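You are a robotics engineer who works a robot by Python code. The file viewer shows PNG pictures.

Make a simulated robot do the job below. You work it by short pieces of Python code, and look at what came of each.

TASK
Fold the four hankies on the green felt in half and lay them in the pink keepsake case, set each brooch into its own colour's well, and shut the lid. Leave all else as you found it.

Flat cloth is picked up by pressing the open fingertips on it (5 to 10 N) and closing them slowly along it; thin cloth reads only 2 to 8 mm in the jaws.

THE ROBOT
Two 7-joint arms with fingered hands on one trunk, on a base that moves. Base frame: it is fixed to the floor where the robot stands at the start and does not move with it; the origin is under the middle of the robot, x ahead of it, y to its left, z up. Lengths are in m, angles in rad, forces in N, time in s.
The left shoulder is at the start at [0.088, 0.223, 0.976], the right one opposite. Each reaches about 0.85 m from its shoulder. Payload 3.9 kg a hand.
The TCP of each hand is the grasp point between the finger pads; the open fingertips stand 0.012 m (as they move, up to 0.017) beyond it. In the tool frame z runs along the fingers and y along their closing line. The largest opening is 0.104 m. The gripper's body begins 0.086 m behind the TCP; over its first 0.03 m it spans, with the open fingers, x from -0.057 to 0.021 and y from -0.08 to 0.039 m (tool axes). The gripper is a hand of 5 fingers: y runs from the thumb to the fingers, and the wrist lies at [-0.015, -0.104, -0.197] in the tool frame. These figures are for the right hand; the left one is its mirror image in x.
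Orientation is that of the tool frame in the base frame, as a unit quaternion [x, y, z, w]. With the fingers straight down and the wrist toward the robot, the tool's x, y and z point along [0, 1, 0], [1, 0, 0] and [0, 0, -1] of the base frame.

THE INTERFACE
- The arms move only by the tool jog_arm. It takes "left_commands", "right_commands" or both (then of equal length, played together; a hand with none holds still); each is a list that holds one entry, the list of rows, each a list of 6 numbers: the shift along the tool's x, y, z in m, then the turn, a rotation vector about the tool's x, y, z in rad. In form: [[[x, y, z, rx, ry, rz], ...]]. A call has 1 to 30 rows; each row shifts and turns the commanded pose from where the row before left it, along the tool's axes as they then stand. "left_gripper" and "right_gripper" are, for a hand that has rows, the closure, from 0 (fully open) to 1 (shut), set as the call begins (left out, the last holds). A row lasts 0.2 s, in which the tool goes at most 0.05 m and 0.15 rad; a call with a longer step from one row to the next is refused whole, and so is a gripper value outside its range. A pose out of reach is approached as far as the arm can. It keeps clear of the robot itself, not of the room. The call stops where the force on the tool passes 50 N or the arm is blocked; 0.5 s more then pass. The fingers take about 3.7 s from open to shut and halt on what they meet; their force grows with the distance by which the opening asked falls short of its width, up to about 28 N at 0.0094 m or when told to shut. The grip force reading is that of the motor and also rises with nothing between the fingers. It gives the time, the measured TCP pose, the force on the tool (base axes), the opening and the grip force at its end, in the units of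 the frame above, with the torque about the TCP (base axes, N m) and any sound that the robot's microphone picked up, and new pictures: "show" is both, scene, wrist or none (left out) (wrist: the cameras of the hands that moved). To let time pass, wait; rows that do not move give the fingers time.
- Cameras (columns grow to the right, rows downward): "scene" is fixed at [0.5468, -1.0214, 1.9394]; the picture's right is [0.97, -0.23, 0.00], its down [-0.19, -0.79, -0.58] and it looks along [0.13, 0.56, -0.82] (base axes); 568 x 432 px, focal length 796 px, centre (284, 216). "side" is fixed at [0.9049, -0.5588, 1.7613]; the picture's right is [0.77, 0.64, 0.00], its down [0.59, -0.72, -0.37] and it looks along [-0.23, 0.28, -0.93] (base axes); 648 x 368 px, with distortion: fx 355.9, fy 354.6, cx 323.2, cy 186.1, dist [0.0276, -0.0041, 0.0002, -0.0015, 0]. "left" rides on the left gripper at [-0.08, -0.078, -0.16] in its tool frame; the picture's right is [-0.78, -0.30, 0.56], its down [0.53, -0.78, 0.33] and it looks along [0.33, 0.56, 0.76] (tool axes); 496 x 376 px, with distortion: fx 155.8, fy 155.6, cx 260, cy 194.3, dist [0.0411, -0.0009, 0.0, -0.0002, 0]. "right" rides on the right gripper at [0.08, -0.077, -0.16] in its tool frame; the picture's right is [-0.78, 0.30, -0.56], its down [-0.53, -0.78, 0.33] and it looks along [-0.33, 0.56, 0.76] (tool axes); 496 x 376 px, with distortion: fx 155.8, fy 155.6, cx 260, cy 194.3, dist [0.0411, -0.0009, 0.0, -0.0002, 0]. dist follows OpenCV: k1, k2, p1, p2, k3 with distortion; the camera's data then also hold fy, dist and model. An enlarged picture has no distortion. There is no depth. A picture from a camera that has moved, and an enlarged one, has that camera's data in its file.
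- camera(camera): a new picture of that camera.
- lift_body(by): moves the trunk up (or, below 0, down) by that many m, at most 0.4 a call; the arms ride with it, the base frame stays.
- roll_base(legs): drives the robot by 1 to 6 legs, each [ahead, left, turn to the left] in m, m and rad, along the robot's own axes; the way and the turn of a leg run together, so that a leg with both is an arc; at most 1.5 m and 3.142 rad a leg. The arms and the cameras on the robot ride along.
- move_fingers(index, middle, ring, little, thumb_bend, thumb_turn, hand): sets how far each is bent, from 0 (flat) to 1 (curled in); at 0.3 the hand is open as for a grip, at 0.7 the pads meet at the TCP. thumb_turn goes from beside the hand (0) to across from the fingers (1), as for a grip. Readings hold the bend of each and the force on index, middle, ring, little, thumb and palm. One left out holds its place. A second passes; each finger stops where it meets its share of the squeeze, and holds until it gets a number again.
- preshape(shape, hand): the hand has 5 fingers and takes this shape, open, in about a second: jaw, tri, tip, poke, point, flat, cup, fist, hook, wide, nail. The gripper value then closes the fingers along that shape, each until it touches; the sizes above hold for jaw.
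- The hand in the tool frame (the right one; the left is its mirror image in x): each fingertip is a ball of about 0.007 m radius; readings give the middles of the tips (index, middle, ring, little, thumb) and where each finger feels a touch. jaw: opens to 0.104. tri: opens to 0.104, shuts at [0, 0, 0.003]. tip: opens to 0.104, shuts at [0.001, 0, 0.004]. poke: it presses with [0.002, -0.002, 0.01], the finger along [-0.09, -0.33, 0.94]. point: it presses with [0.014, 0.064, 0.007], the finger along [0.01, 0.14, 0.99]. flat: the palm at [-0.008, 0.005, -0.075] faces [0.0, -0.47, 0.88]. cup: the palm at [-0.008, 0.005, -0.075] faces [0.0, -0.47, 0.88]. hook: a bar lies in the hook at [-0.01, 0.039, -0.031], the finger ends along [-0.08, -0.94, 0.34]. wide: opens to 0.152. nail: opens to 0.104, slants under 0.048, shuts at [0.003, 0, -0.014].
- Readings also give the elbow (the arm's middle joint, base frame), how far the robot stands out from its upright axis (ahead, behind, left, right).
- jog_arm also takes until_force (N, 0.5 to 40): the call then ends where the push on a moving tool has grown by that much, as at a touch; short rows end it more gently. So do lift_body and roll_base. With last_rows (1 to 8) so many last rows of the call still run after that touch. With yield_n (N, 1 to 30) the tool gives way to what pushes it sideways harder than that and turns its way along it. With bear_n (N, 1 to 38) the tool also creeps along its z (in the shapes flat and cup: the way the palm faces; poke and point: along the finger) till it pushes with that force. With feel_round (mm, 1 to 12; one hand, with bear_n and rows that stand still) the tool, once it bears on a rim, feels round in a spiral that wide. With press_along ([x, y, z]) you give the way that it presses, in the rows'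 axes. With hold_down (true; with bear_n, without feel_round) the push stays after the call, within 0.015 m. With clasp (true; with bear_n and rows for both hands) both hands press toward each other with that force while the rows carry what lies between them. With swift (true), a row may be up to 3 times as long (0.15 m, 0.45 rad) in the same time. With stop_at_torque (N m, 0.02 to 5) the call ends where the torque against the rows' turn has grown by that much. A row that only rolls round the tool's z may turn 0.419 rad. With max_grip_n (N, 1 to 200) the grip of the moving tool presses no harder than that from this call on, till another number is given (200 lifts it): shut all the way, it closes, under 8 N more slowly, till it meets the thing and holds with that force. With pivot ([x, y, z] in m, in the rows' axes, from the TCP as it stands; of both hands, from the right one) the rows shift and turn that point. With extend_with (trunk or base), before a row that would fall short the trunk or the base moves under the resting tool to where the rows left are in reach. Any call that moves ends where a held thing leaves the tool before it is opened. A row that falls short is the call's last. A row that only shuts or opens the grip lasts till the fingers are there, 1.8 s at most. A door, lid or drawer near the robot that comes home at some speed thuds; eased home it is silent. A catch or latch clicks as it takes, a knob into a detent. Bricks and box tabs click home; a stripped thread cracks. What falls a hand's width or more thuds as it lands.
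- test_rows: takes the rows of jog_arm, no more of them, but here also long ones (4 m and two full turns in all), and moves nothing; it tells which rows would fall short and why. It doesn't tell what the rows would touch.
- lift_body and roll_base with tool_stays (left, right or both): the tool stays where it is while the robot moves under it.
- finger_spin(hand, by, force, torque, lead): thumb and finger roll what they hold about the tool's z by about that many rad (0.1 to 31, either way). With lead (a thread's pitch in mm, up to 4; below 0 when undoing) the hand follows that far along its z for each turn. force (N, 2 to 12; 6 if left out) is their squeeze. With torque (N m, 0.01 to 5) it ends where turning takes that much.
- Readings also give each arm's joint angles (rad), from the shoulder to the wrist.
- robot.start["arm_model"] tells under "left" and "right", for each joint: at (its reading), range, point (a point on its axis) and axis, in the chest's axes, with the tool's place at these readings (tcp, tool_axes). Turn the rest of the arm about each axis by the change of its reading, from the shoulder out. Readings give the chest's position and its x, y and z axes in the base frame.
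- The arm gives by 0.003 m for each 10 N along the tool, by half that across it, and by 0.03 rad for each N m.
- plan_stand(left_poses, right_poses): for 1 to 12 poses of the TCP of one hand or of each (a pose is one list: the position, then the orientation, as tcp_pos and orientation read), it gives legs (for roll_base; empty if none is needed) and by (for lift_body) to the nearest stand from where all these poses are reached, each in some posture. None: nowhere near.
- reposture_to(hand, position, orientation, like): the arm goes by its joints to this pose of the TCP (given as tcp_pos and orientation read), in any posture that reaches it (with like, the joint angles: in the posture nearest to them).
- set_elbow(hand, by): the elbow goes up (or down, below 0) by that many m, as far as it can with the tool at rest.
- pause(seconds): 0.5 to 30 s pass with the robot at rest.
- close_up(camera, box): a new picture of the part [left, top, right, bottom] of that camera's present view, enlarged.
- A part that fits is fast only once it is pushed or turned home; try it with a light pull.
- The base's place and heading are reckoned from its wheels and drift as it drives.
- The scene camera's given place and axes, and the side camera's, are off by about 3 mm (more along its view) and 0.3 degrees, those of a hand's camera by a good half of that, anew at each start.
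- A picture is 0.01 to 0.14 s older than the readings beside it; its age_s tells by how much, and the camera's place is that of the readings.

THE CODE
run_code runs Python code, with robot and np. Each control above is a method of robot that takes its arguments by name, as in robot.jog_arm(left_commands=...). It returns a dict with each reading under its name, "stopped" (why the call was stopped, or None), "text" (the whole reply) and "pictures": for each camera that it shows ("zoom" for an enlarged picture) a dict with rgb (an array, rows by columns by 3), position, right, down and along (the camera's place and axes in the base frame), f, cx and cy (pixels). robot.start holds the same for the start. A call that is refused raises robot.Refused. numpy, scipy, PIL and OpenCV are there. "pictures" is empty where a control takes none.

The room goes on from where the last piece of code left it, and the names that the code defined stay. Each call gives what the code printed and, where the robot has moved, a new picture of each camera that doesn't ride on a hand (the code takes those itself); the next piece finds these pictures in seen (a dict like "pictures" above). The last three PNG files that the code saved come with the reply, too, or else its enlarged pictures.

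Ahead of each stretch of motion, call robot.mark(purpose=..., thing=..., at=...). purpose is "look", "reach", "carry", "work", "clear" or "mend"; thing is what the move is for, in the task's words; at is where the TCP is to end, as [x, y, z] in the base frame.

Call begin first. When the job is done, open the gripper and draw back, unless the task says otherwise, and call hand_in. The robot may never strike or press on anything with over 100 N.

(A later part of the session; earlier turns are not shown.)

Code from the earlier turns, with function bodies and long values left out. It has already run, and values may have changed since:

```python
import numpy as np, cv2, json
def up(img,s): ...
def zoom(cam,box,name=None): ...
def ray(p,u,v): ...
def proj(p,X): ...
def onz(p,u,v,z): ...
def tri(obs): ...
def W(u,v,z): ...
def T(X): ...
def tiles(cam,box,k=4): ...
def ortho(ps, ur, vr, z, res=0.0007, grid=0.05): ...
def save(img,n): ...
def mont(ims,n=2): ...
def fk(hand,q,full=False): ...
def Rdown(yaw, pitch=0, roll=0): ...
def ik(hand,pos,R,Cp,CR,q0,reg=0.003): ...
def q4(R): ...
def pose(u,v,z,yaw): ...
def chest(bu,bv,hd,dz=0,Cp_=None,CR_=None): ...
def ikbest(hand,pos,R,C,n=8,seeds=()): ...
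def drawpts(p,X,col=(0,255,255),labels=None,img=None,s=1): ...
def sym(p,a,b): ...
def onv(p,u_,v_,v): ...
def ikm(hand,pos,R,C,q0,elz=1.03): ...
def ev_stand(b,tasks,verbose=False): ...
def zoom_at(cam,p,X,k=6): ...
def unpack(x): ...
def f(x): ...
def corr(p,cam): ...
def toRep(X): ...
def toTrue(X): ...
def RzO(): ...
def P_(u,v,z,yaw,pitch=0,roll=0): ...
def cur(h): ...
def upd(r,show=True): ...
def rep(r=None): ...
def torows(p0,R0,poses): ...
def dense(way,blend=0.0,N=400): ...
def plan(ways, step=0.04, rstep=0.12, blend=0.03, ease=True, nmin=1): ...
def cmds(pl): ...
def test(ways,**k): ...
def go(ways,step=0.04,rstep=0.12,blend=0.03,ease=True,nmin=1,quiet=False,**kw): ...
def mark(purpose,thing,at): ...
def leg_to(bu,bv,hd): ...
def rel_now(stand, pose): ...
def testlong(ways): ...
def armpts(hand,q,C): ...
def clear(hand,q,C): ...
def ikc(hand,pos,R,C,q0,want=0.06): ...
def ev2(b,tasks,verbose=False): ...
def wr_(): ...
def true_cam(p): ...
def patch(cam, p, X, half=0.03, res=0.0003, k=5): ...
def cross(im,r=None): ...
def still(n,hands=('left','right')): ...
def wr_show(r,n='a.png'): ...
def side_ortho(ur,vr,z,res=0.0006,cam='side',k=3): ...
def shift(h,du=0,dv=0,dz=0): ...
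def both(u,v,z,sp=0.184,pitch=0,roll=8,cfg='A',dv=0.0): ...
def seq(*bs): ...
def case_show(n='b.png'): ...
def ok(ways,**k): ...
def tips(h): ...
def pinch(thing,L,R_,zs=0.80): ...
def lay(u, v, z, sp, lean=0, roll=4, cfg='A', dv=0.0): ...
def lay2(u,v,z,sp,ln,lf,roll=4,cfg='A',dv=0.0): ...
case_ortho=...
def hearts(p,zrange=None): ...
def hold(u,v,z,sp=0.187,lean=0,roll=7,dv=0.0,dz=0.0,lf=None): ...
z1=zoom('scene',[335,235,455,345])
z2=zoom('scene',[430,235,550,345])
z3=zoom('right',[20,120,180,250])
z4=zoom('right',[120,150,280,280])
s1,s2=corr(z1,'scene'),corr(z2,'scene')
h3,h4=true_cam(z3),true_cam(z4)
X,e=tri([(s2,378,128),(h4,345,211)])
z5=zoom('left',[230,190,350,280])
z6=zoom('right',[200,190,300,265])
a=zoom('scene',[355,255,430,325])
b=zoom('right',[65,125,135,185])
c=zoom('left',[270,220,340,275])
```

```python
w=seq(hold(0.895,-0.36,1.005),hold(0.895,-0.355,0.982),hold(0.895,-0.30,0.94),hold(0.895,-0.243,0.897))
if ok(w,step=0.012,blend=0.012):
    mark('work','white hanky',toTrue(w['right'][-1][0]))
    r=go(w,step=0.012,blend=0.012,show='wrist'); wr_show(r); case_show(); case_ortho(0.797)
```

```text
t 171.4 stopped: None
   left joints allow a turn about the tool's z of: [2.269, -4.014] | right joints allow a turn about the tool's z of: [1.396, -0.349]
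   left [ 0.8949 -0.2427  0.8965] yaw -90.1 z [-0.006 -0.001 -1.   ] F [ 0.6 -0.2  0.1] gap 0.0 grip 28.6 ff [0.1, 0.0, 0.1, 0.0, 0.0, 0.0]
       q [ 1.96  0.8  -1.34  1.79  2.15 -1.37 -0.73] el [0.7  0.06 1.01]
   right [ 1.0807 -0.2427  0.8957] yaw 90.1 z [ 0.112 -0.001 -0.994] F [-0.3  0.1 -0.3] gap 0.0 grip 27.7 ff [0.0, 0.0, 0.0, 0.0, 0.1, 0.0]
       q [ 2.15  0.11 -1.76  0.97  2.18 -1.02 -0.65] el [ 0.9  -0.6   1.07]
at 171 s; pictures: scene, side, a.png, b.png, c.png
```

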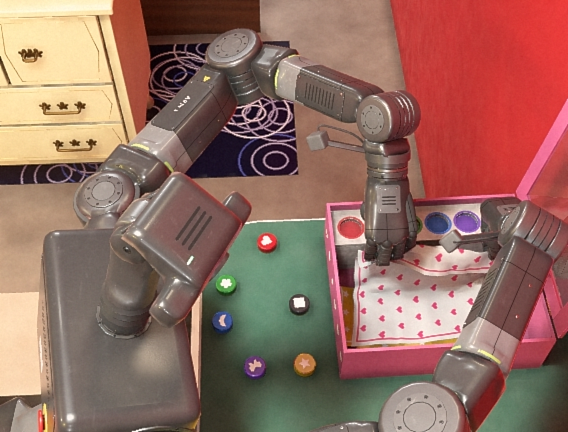

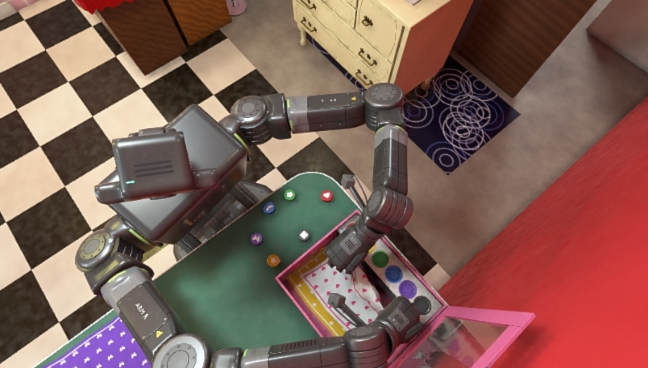

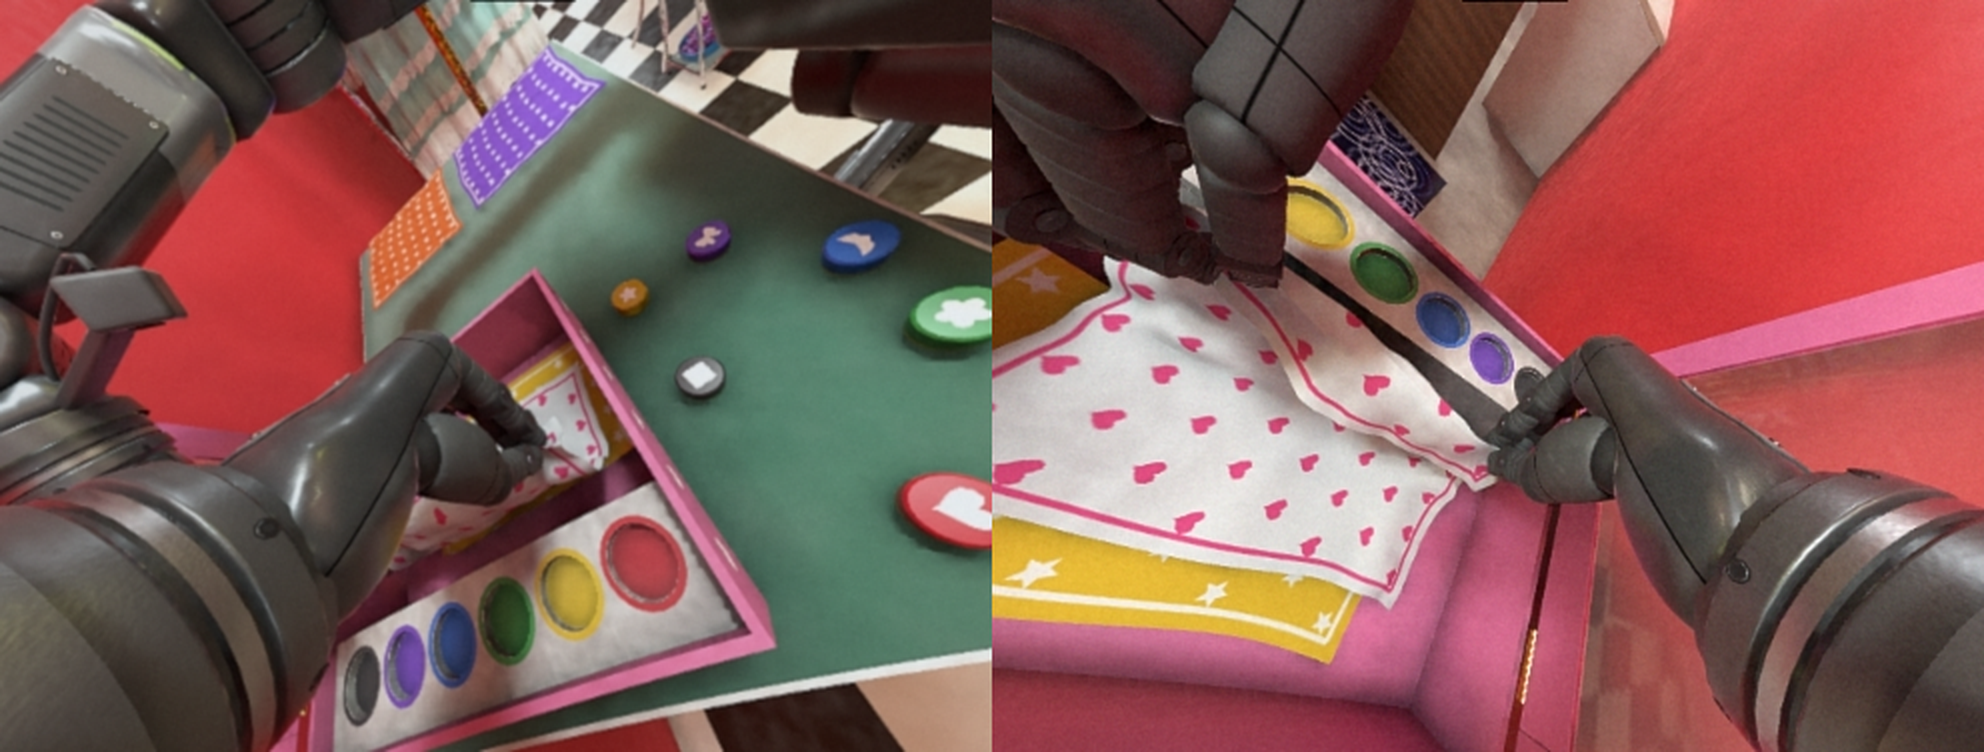

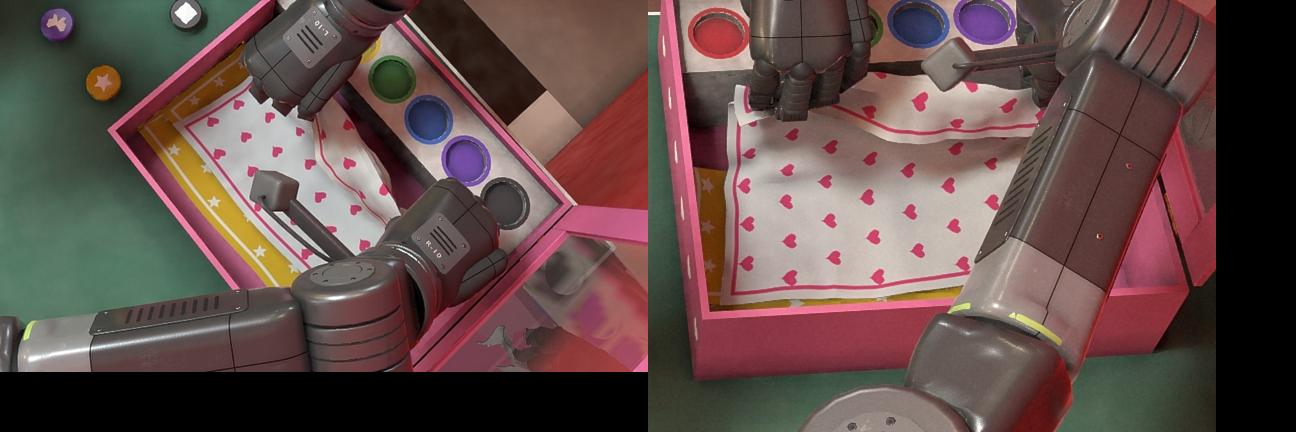

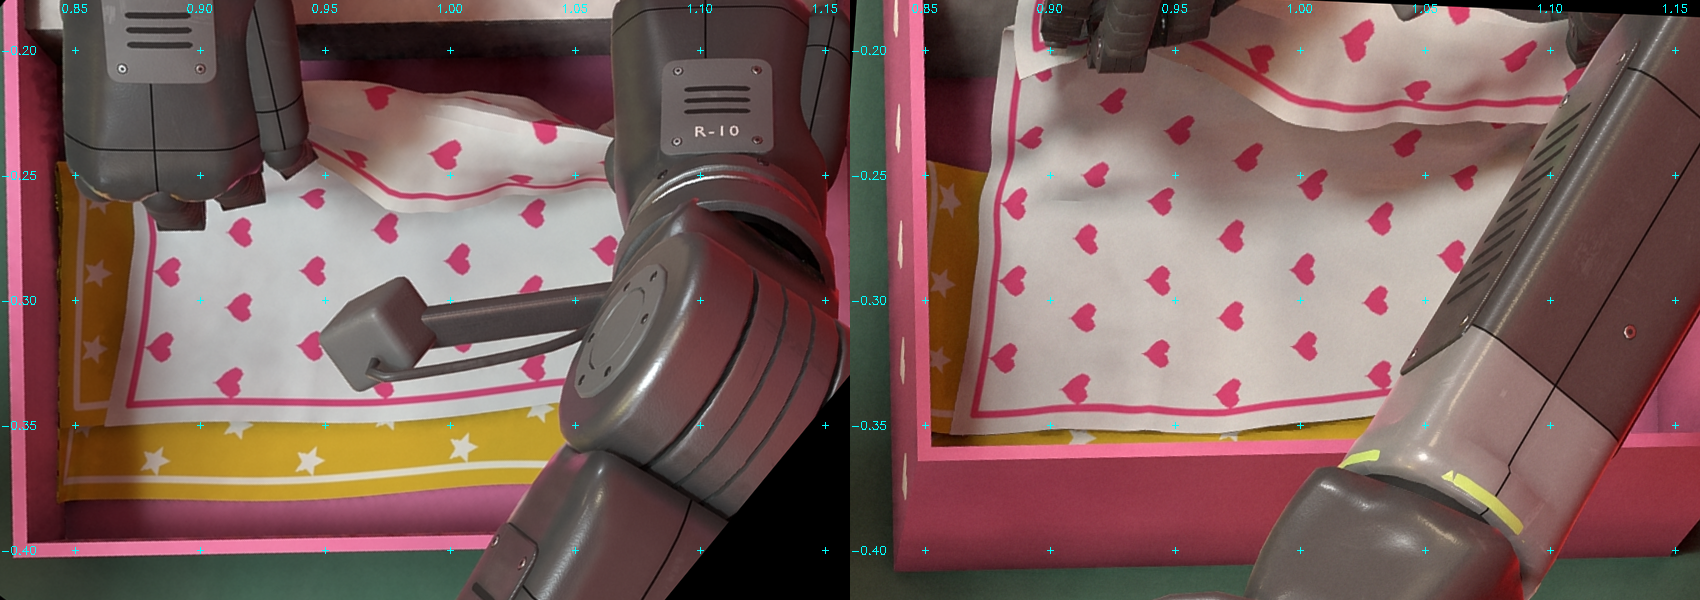

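```python
p=true_cam(zoom('right',[130,220,270,326]))
im=ortho([p],(1.0,1.16),(-0.40,-0.2),0.795,0.0004); save(im,'c.png')
```

```text
at 171 s; pictures: c.png
```

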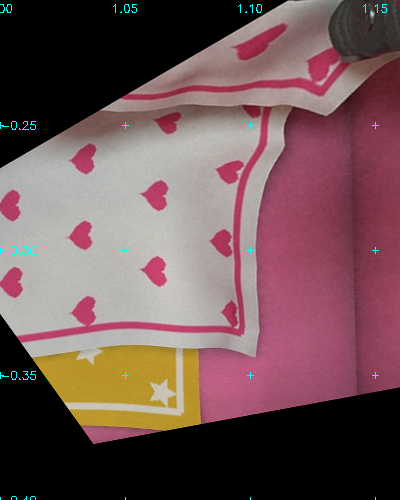

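```python
w=seq(hold(0.894,-0.278,0.880,lean=4,dv=0.003),hold(0.892,-0.310,0.853,lean=9,dv=0.007),hold(0.891,-0.329,0.836,lean=12,dv=0.011),hold(0.891,-0.328,0.823,lean=12,dv=0.013))
if ok(w,step=0.01,blend=0.008):
    mark('work','white hanky',toTrue(w['right'][-1][0]))
    r=go(w,step=0.01,blend=0.008,show='wrist'); wr_show(r); case_show(); case_ortho(0.803)
```

```text
t 174.5 stopped: None
   left joints allow a turn about the tool's z of: [2.618, -4.014] | right joints allow a turn about the tool's z of: [1.571, -0.698]
   left [ 0.8913 -0.3286  0.824 ] yaw -90.2 z [ 0.003 -0.207 -0.978] F [0.5 0.1 0. ] gap 0.0 grip 28.6 ff [0.0, 0.0, 0.0, 0.0, 0.1, 0.0]
       q [ 1.74  0.74 -1.37  1.9   2.07 -1.03 -0.73] el [0.71 0.05 0.95]
   right [ 1.0783 -0.3157  0.8239] yaw 89.9 z [ 0.126 -0.207 -0.97 ] F [-0.5  0.1  0.1] gap 0.0 grip 27.6 ff [0.1, 0.1, 0.0, 0.1, 0.0, 0.0]
       q [ 2.15  0.21 -1.9   1.16  2.08 -1.02 -0.6 ] el [ 0.9  -0.63  1.07]
at 175 s; pictures: scene, side, a.png, b.png, c.png
```

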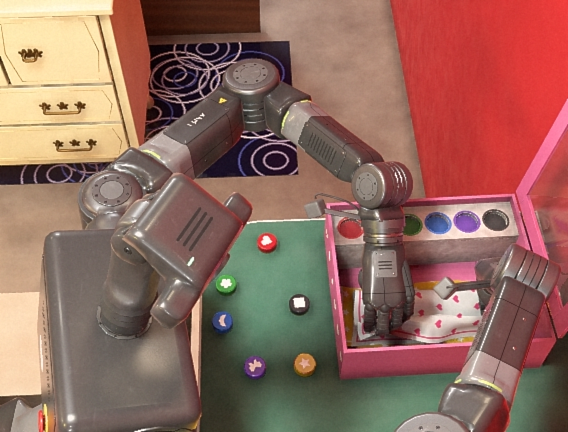

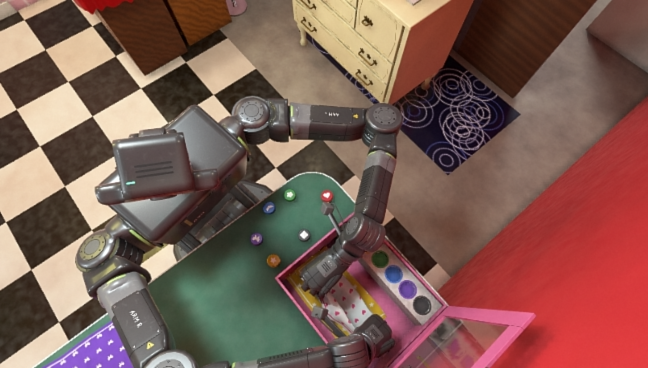

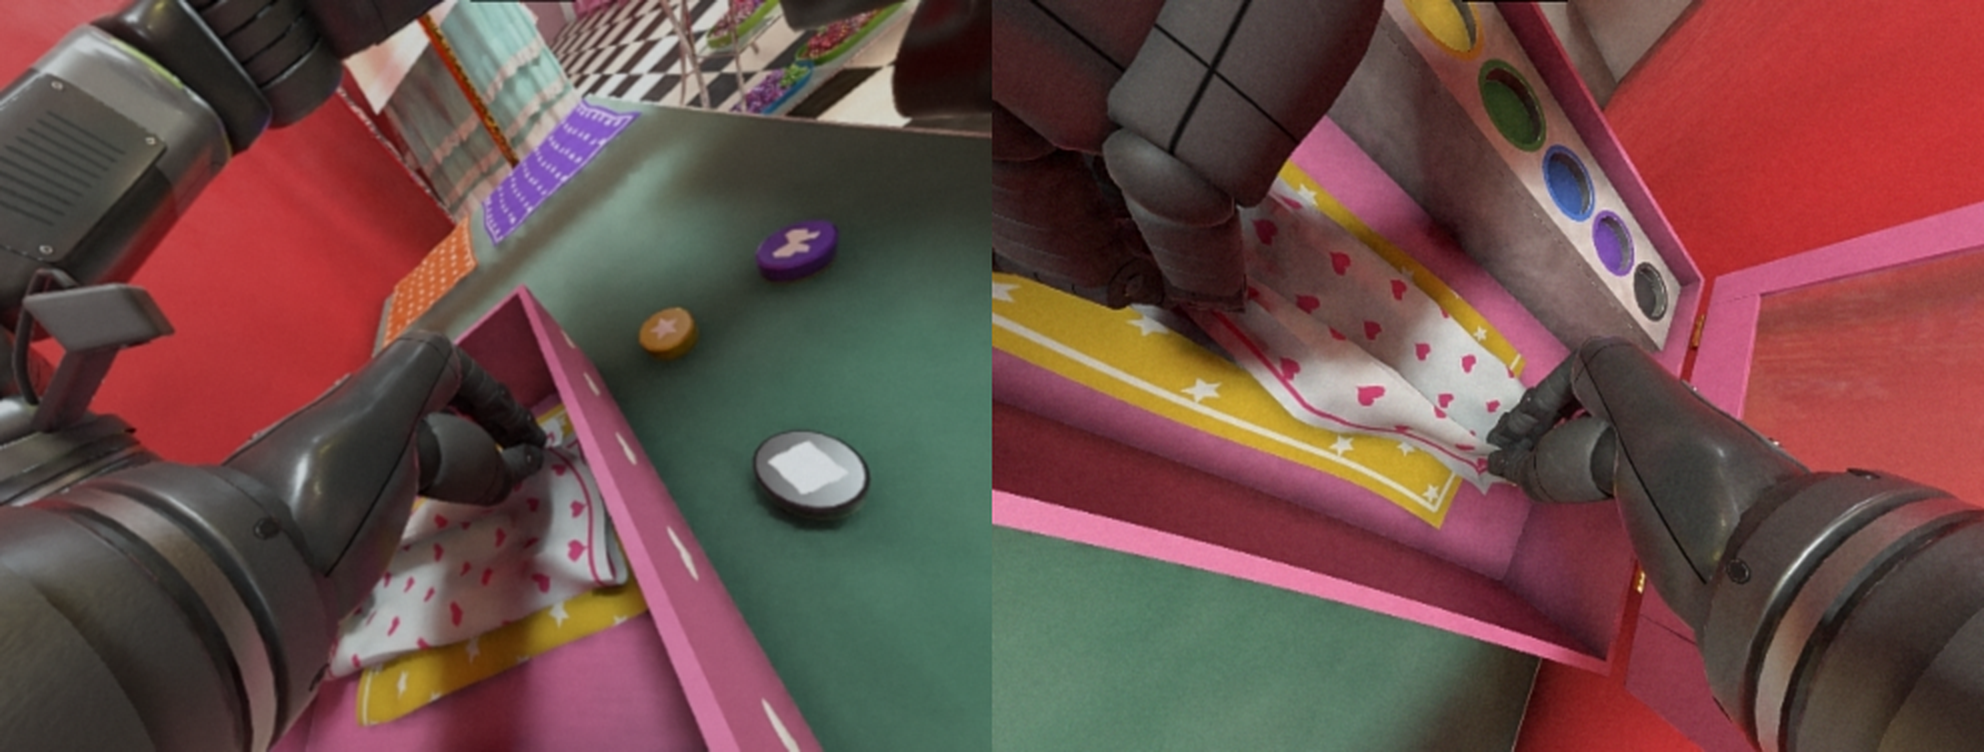

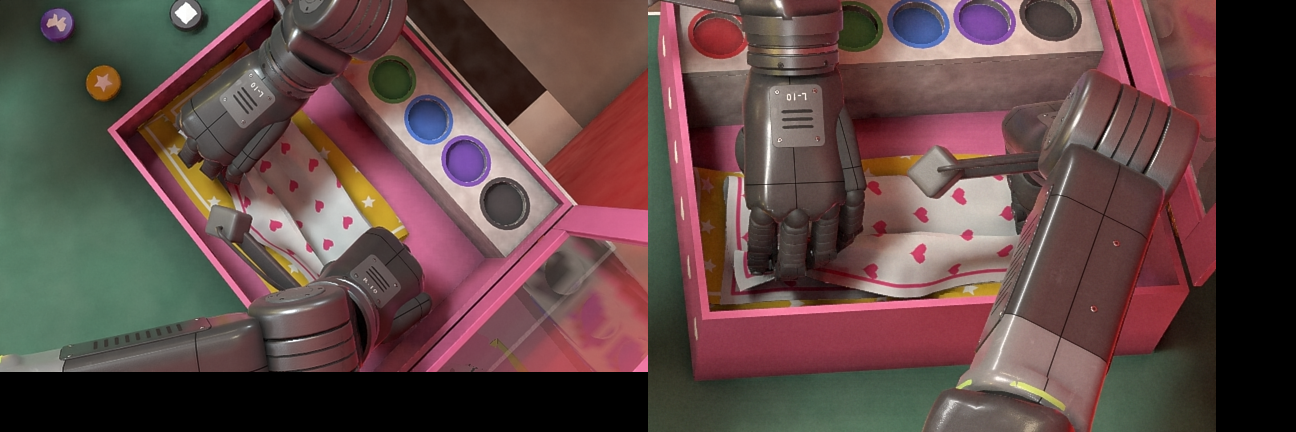

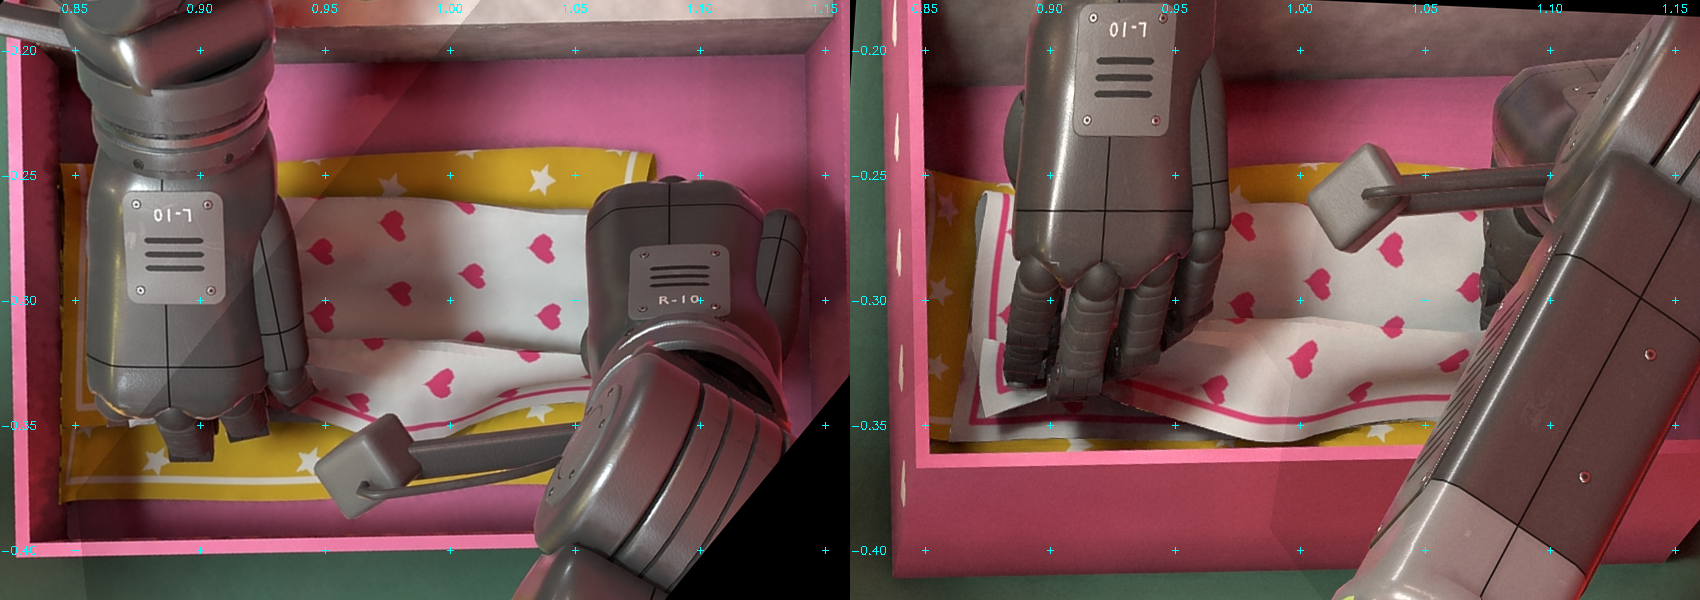

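```python
a=zoom('left',[250,215,340,310]); b=zoom('left',[150,290,230,370]); c=zoom('right',[200,160,300,260]); e=zoom('scene',[340,265,410,350])
save(mont([np.array(up(x['rgb'],2)) for x in (a,b)]),'a.png'); save(mont([np.array(up(x['rgb'],2))[:750,:990] for x in (c,e)]),'b.png')
```

```text
at 175 s; pictures: a.png, b.png
```

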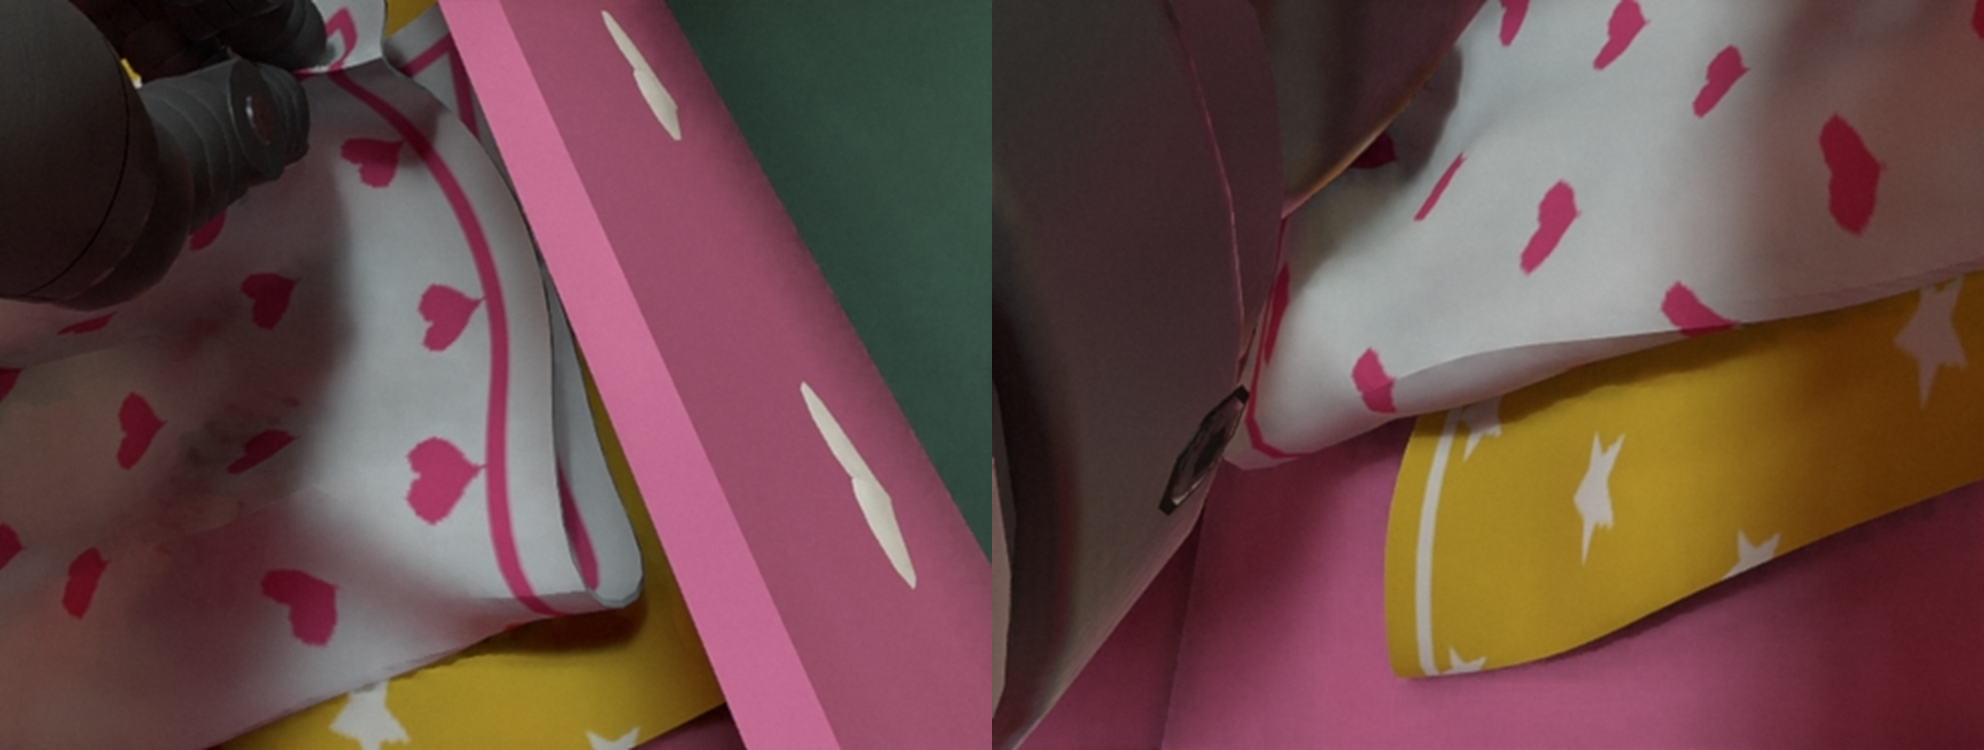

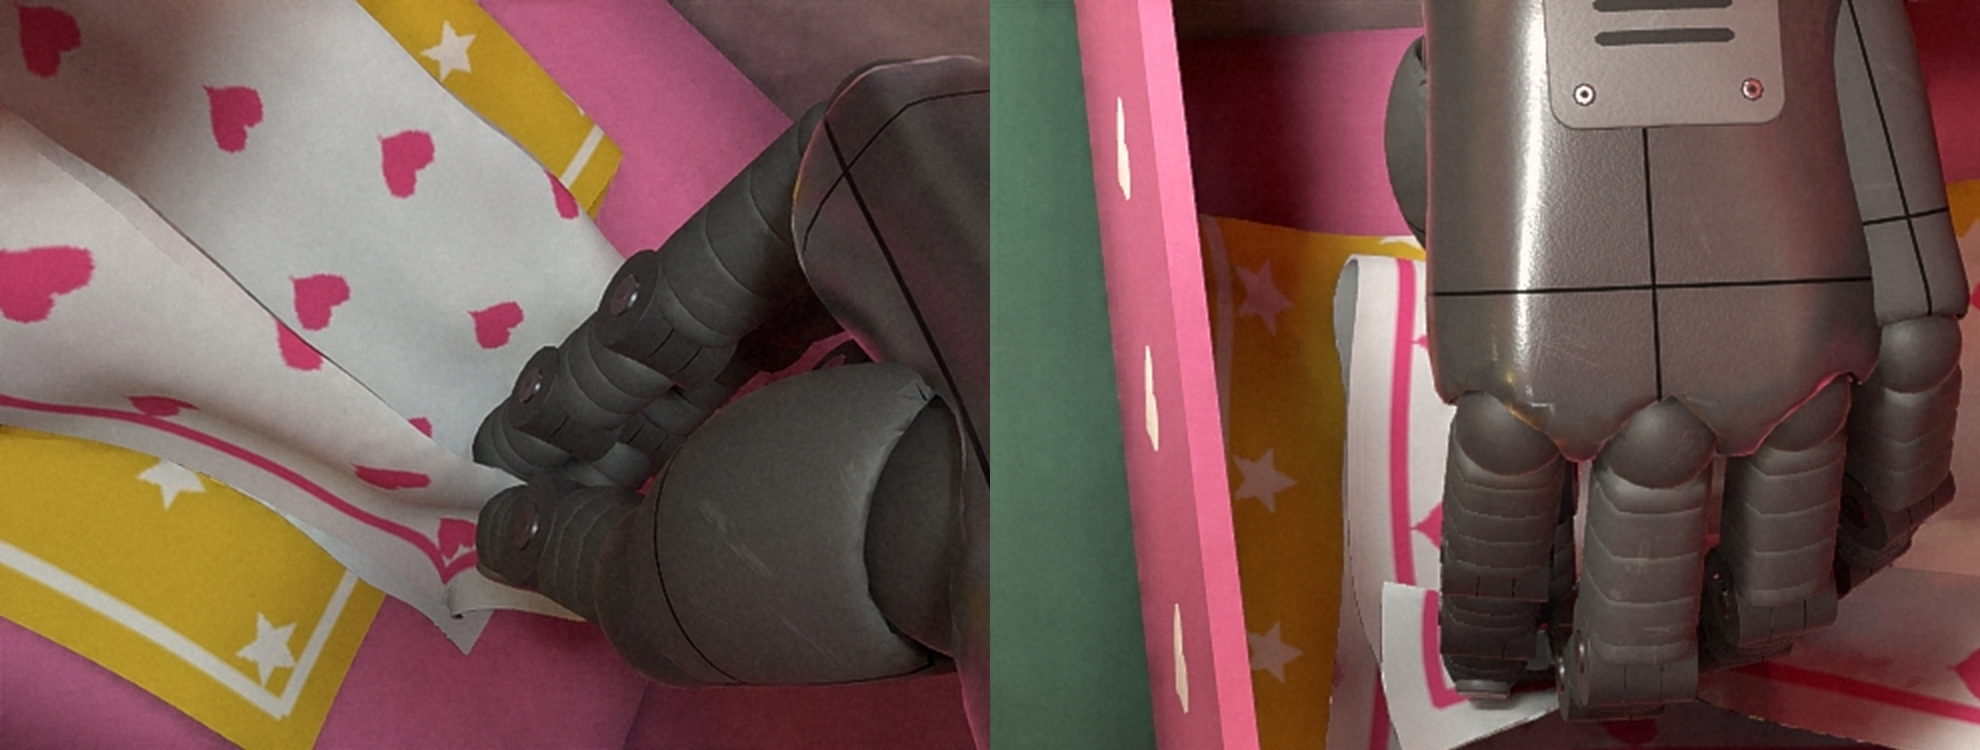

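```python
w=seq(hold(0.890,-0.316,0.827,lean=12,dv=0.013),hold(0.890,-0.305,0.822,lean=12,dv=0.013))
mark('work','white hanky',toTrue(w['right'][-1][0]))
r=go(w,step=0.006,blend=0.005,show='wrist'); wr_show(r); case_ortho(0.803)
```

```text
t 176.2 stopped: None
   left joints allow a turn about the tool's z of: [2.618, -4.014] | right joints allow a turn about the tool's z of: [1.396, -0.524]
   left [ 0.8896 -0.3046  0.8213] yaw -89.7 z [ 0.002 -0.21  -0.978] F [ 0.5 -0.   0. ] gap 0.0 grip 28.2 ff [0.0, 0.0, 0.0, 0.0, 0.1, 0.0]
       q [ 1.73  0.8  -1.37  1.9   2.1  -1.05 -0.79] el [0.7  0.06 0.96]
   right [ 1.0769 -0.2913  0.8211] yaw 89.8 z [ 0.124 -0.207 -0.97 ] F [-0.6  0.3  0.1] gap 0.0 grip 27.9 ff [0.1, 0.0, 0.0, 0.0, 0.1, 0.0]
       q [ 2.14  0.14 -1.91  1.09  2.1  -1.02 -0.6 ] el [ 0.9  -0.61  1.07]
at 176 s; pictures: scene, side, a.png, c.png
```

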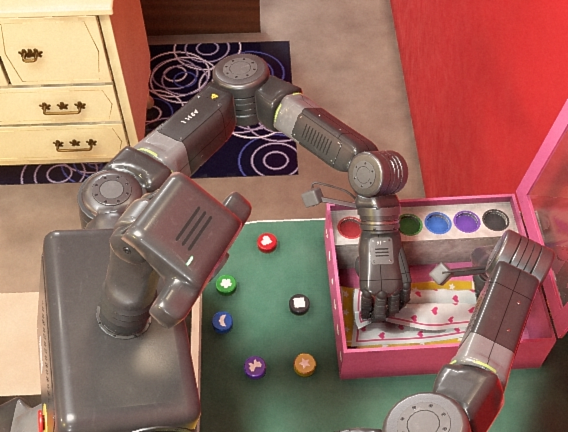

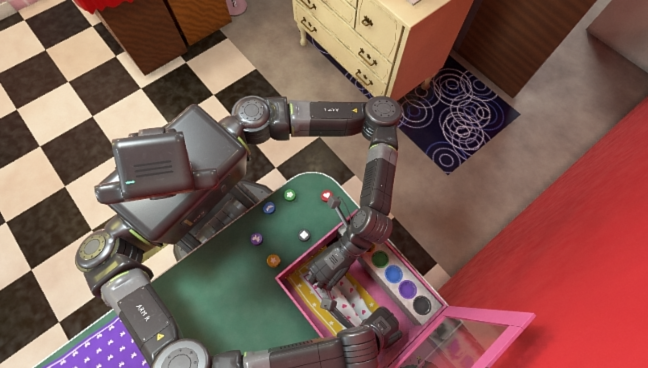

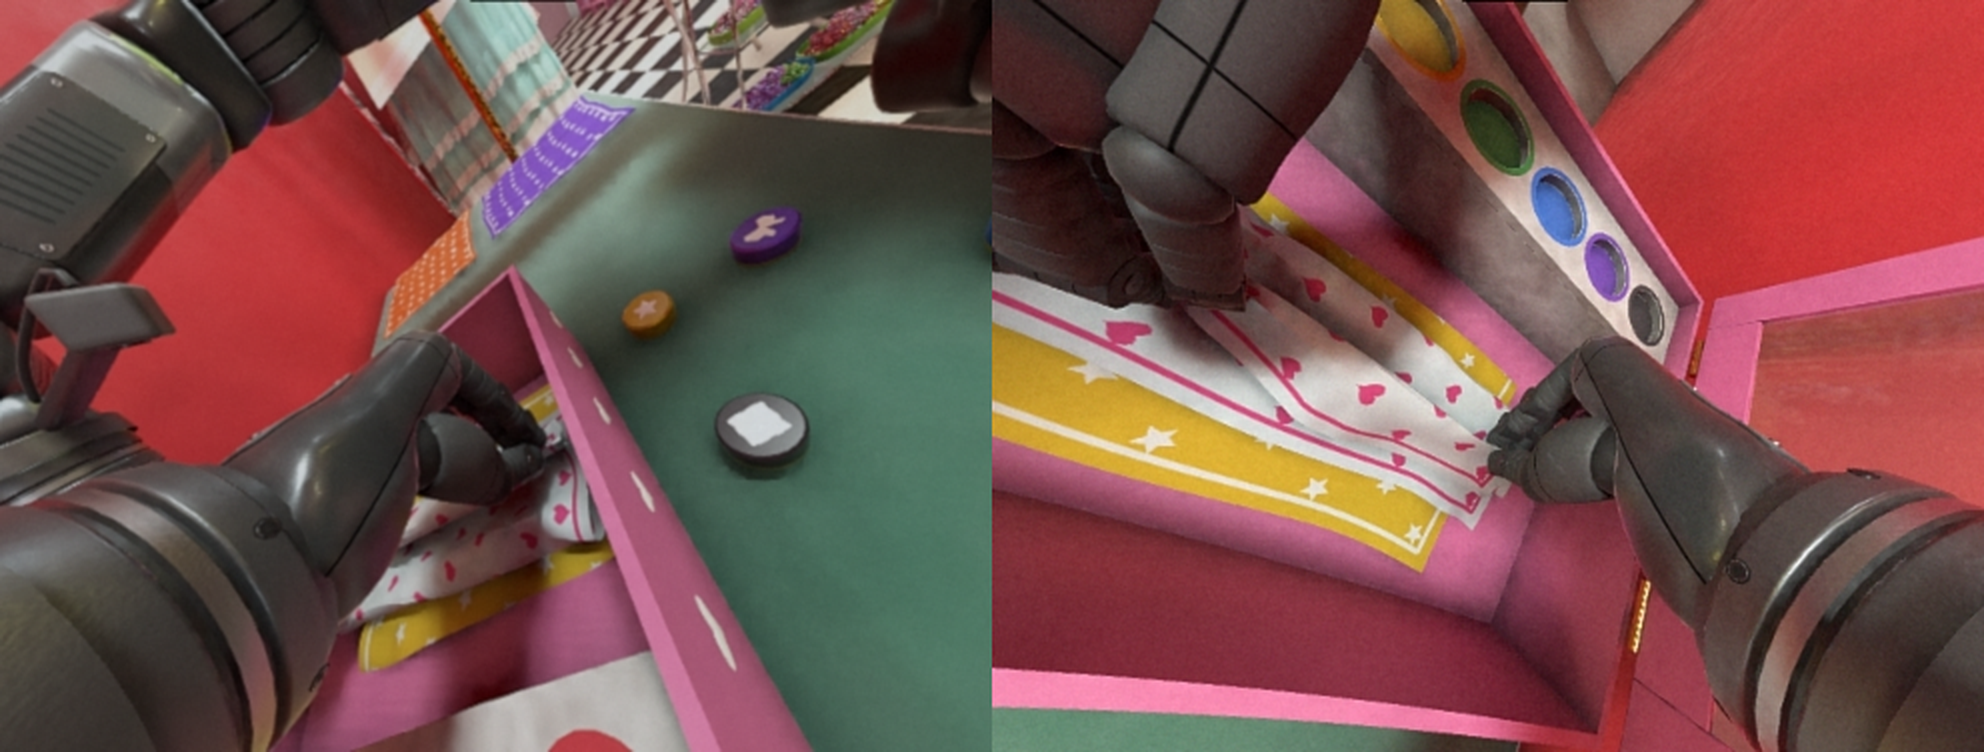

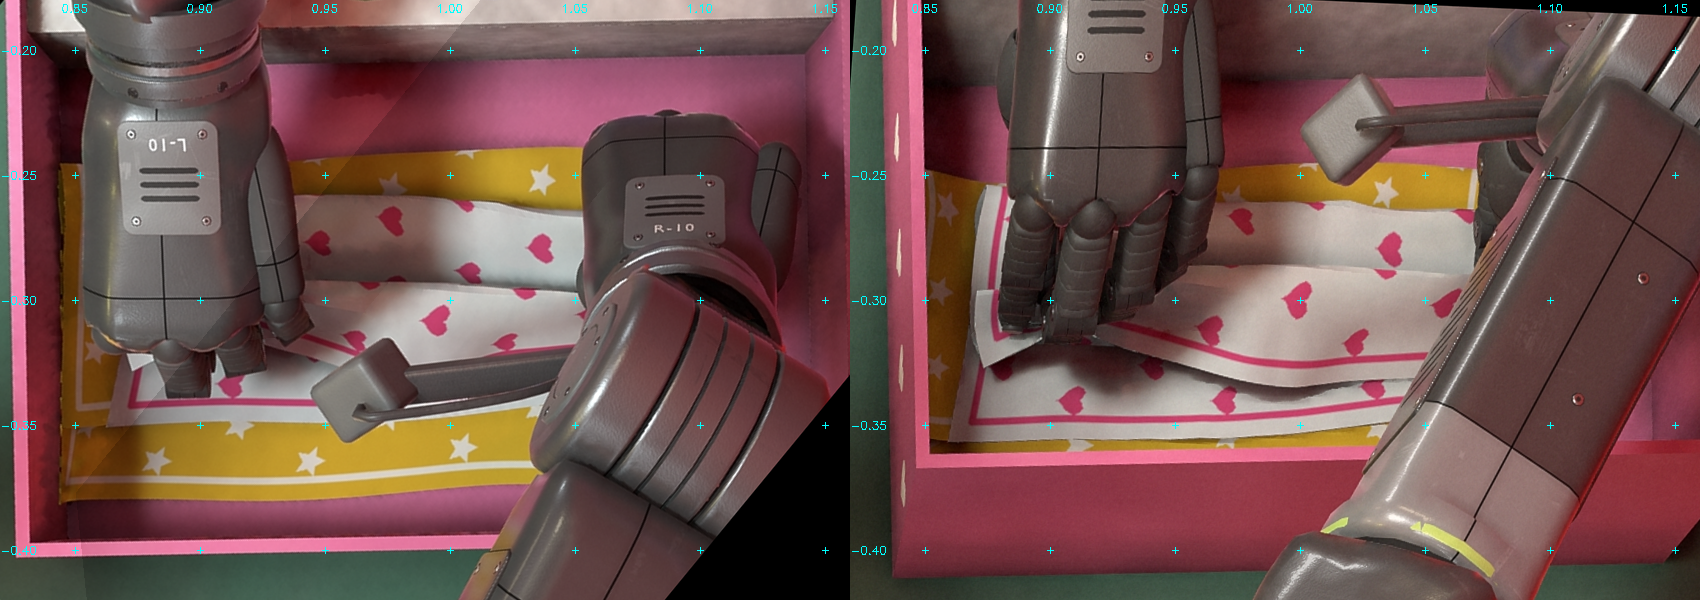

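```python
w=seq(hold(0.891,-0.302,0.86,lean=8,dv=0.010),hold(0.892,-0.27,0.903,lean=3,dv=0.005),hold(0.892,-0.228,0.903,lean=0,dv=0.003),hold(0.892,-0.224,0.880,lean=0,dv=0.003))
if ok(w,step=0.012,blend=0.01):
    mark('mend','white hanky',toTrue(w['right'][-1][0]))
    r=go(w,step=0.012,blend=0.01,show='wrist'); wr_show(r); case_ortho(0.80)
```

```text
t 179.6 stopped: None
   left joints allow a turn about the tool's z of: [2.269, -4.014] | right joints allow a turn about the tool's z of: [1.222, -0.349]
   left [ 0.8923 -0.2239  0.8806] yaw -90.1 z [-0.002 -0.002 -1.   ] F [ 0.9 -0.2  0. ] gap 0.0 grip 28.1 ff [0.0, 0.0, 0.0, 0.0, 0.1, 0.1]
       q [ 1.91  0.86 -1.33  1.8   2.14 -1.38 -0.78] el [0.68 0.07 1.  ]
   right [ 1.079  -0.2215  0.8808] yaw 89.9 z [ 0.117 -0.003 -0.993] F [-0.5  0.1  0. ] gap 0.0 grip 27.3 ff [0.0, 0.1, 0.0, 0.1, 0.1, 0.1]
       q [ 2.13  0.05 -1.76  0.92  2.16 -1.   -0.64] el [ 0.9  -0.58  1.06]
at 180 s; pictures: scene, side, a.png, c.png
```

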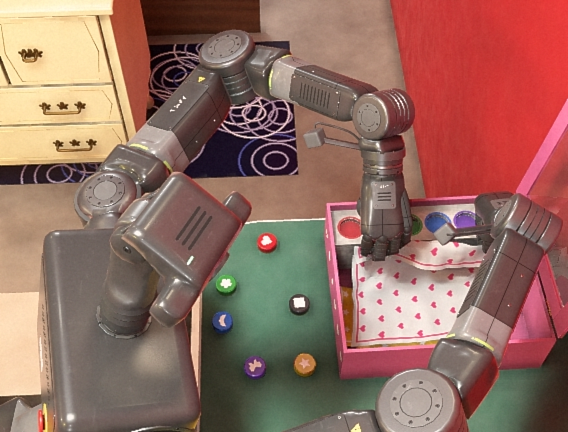

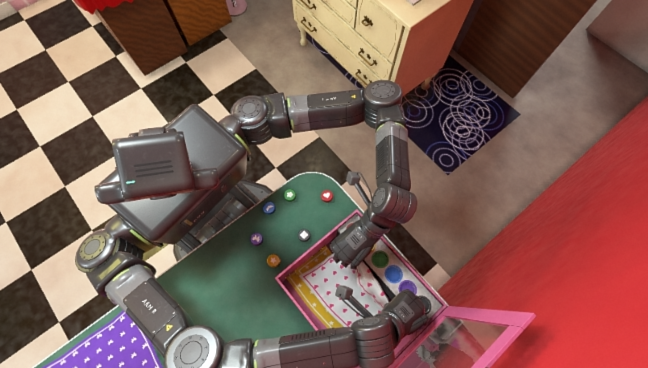

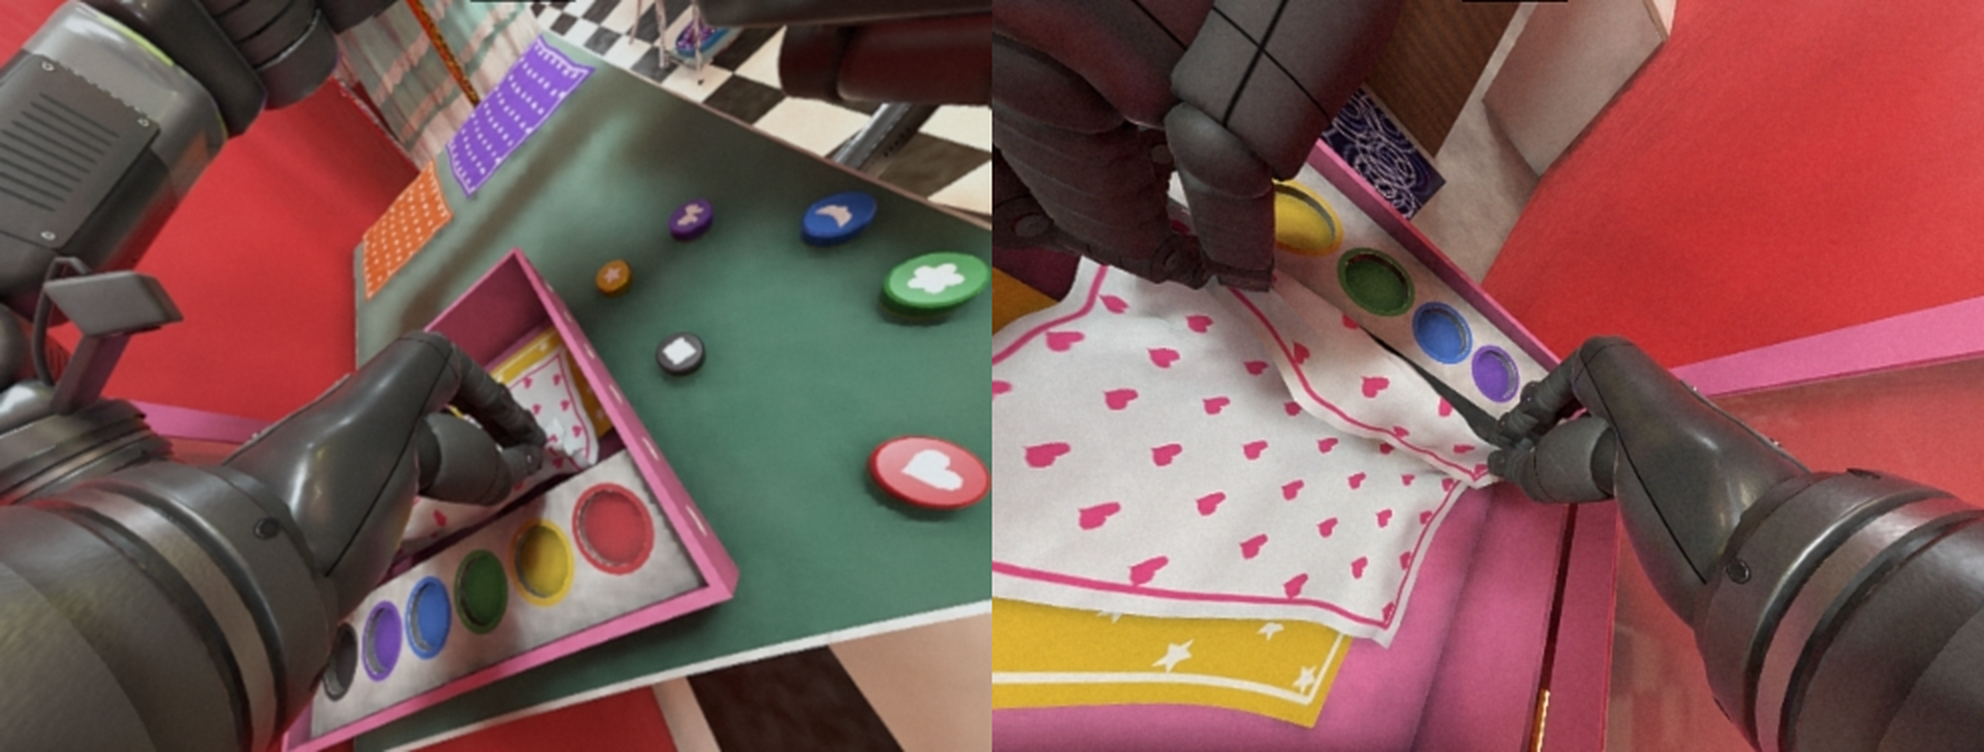

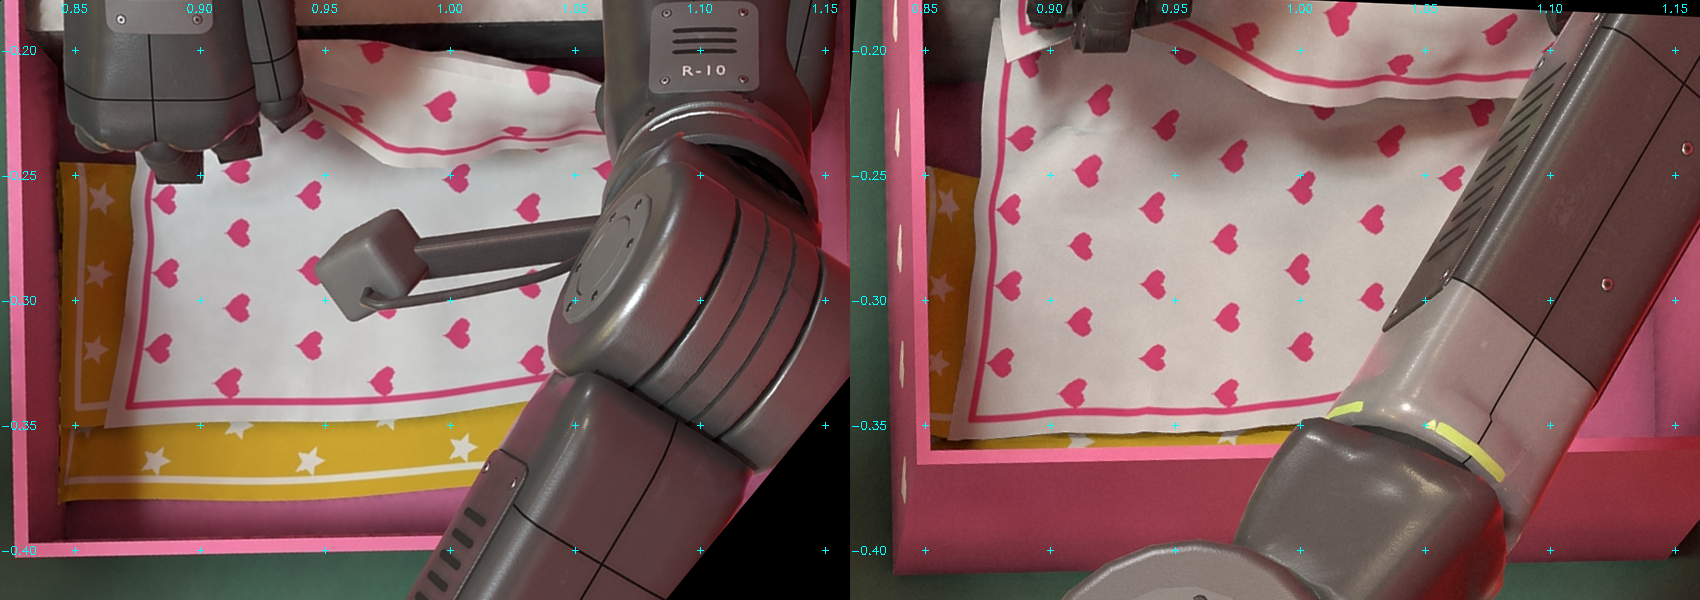

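```python
w=seq(hold(0.892,-0.226,0.868,lean=0,dv=0.003),hold(0.891,-0.262,0.862,lean=4,dv=0.005),hold(0.890,-0.298,0.846,lean=9,dv=0.008),hold(0.890,-0.317,0.832,lean=12,dv=0.011),hold(0.890,-0.317,0.823,lean=12,dv=0.012))
if ok(w,step=0.01,blend=0.006):
    mark('work','white hanky',toTrue(w['right'][-1][0]))
    r=go(w,step=0.01,blend=0.006,show='wrist'); wr_show(r); case_ortho(0.803)
```

```text
t 182.9 stopped: None
   left joints allow a turn about the tool's z of: [2.618, -4.014] | right joints allow a turn about the tool's z of: [1.571, -0.698]
   left [ 0.89  -0.317  0.823] yaw -89.9 z [ 0.002 -0.208 -0.978] F [ 0.8 -0.   0. ] gap 0.0 grip 28.1 ff [0.1, 0.0, 0.0, 0.0, 0.1, 0.0]
       q [ 1.74  0.77 -1.38  1.9   2.09 -1.04 -0.76] el [0.71 0.05 0.96]
   right [ 1.0777 -0.305   0.8228] yaw 90.3 z [ 0.121 -0.203 -0.972] F [-0.8 -0.1  0.2] gap 0.0 grip 28.4 ff [0.1, 0.0, 0.0, 0.0, 0.0, 0.0]
       q [ 2.14  0.18 -1.91  1.13  2.1  -1.02 -0.61] el [ 0.9  -0.62  1.07]
at 183 s; pictures: scene, side, a.png, c.png
```

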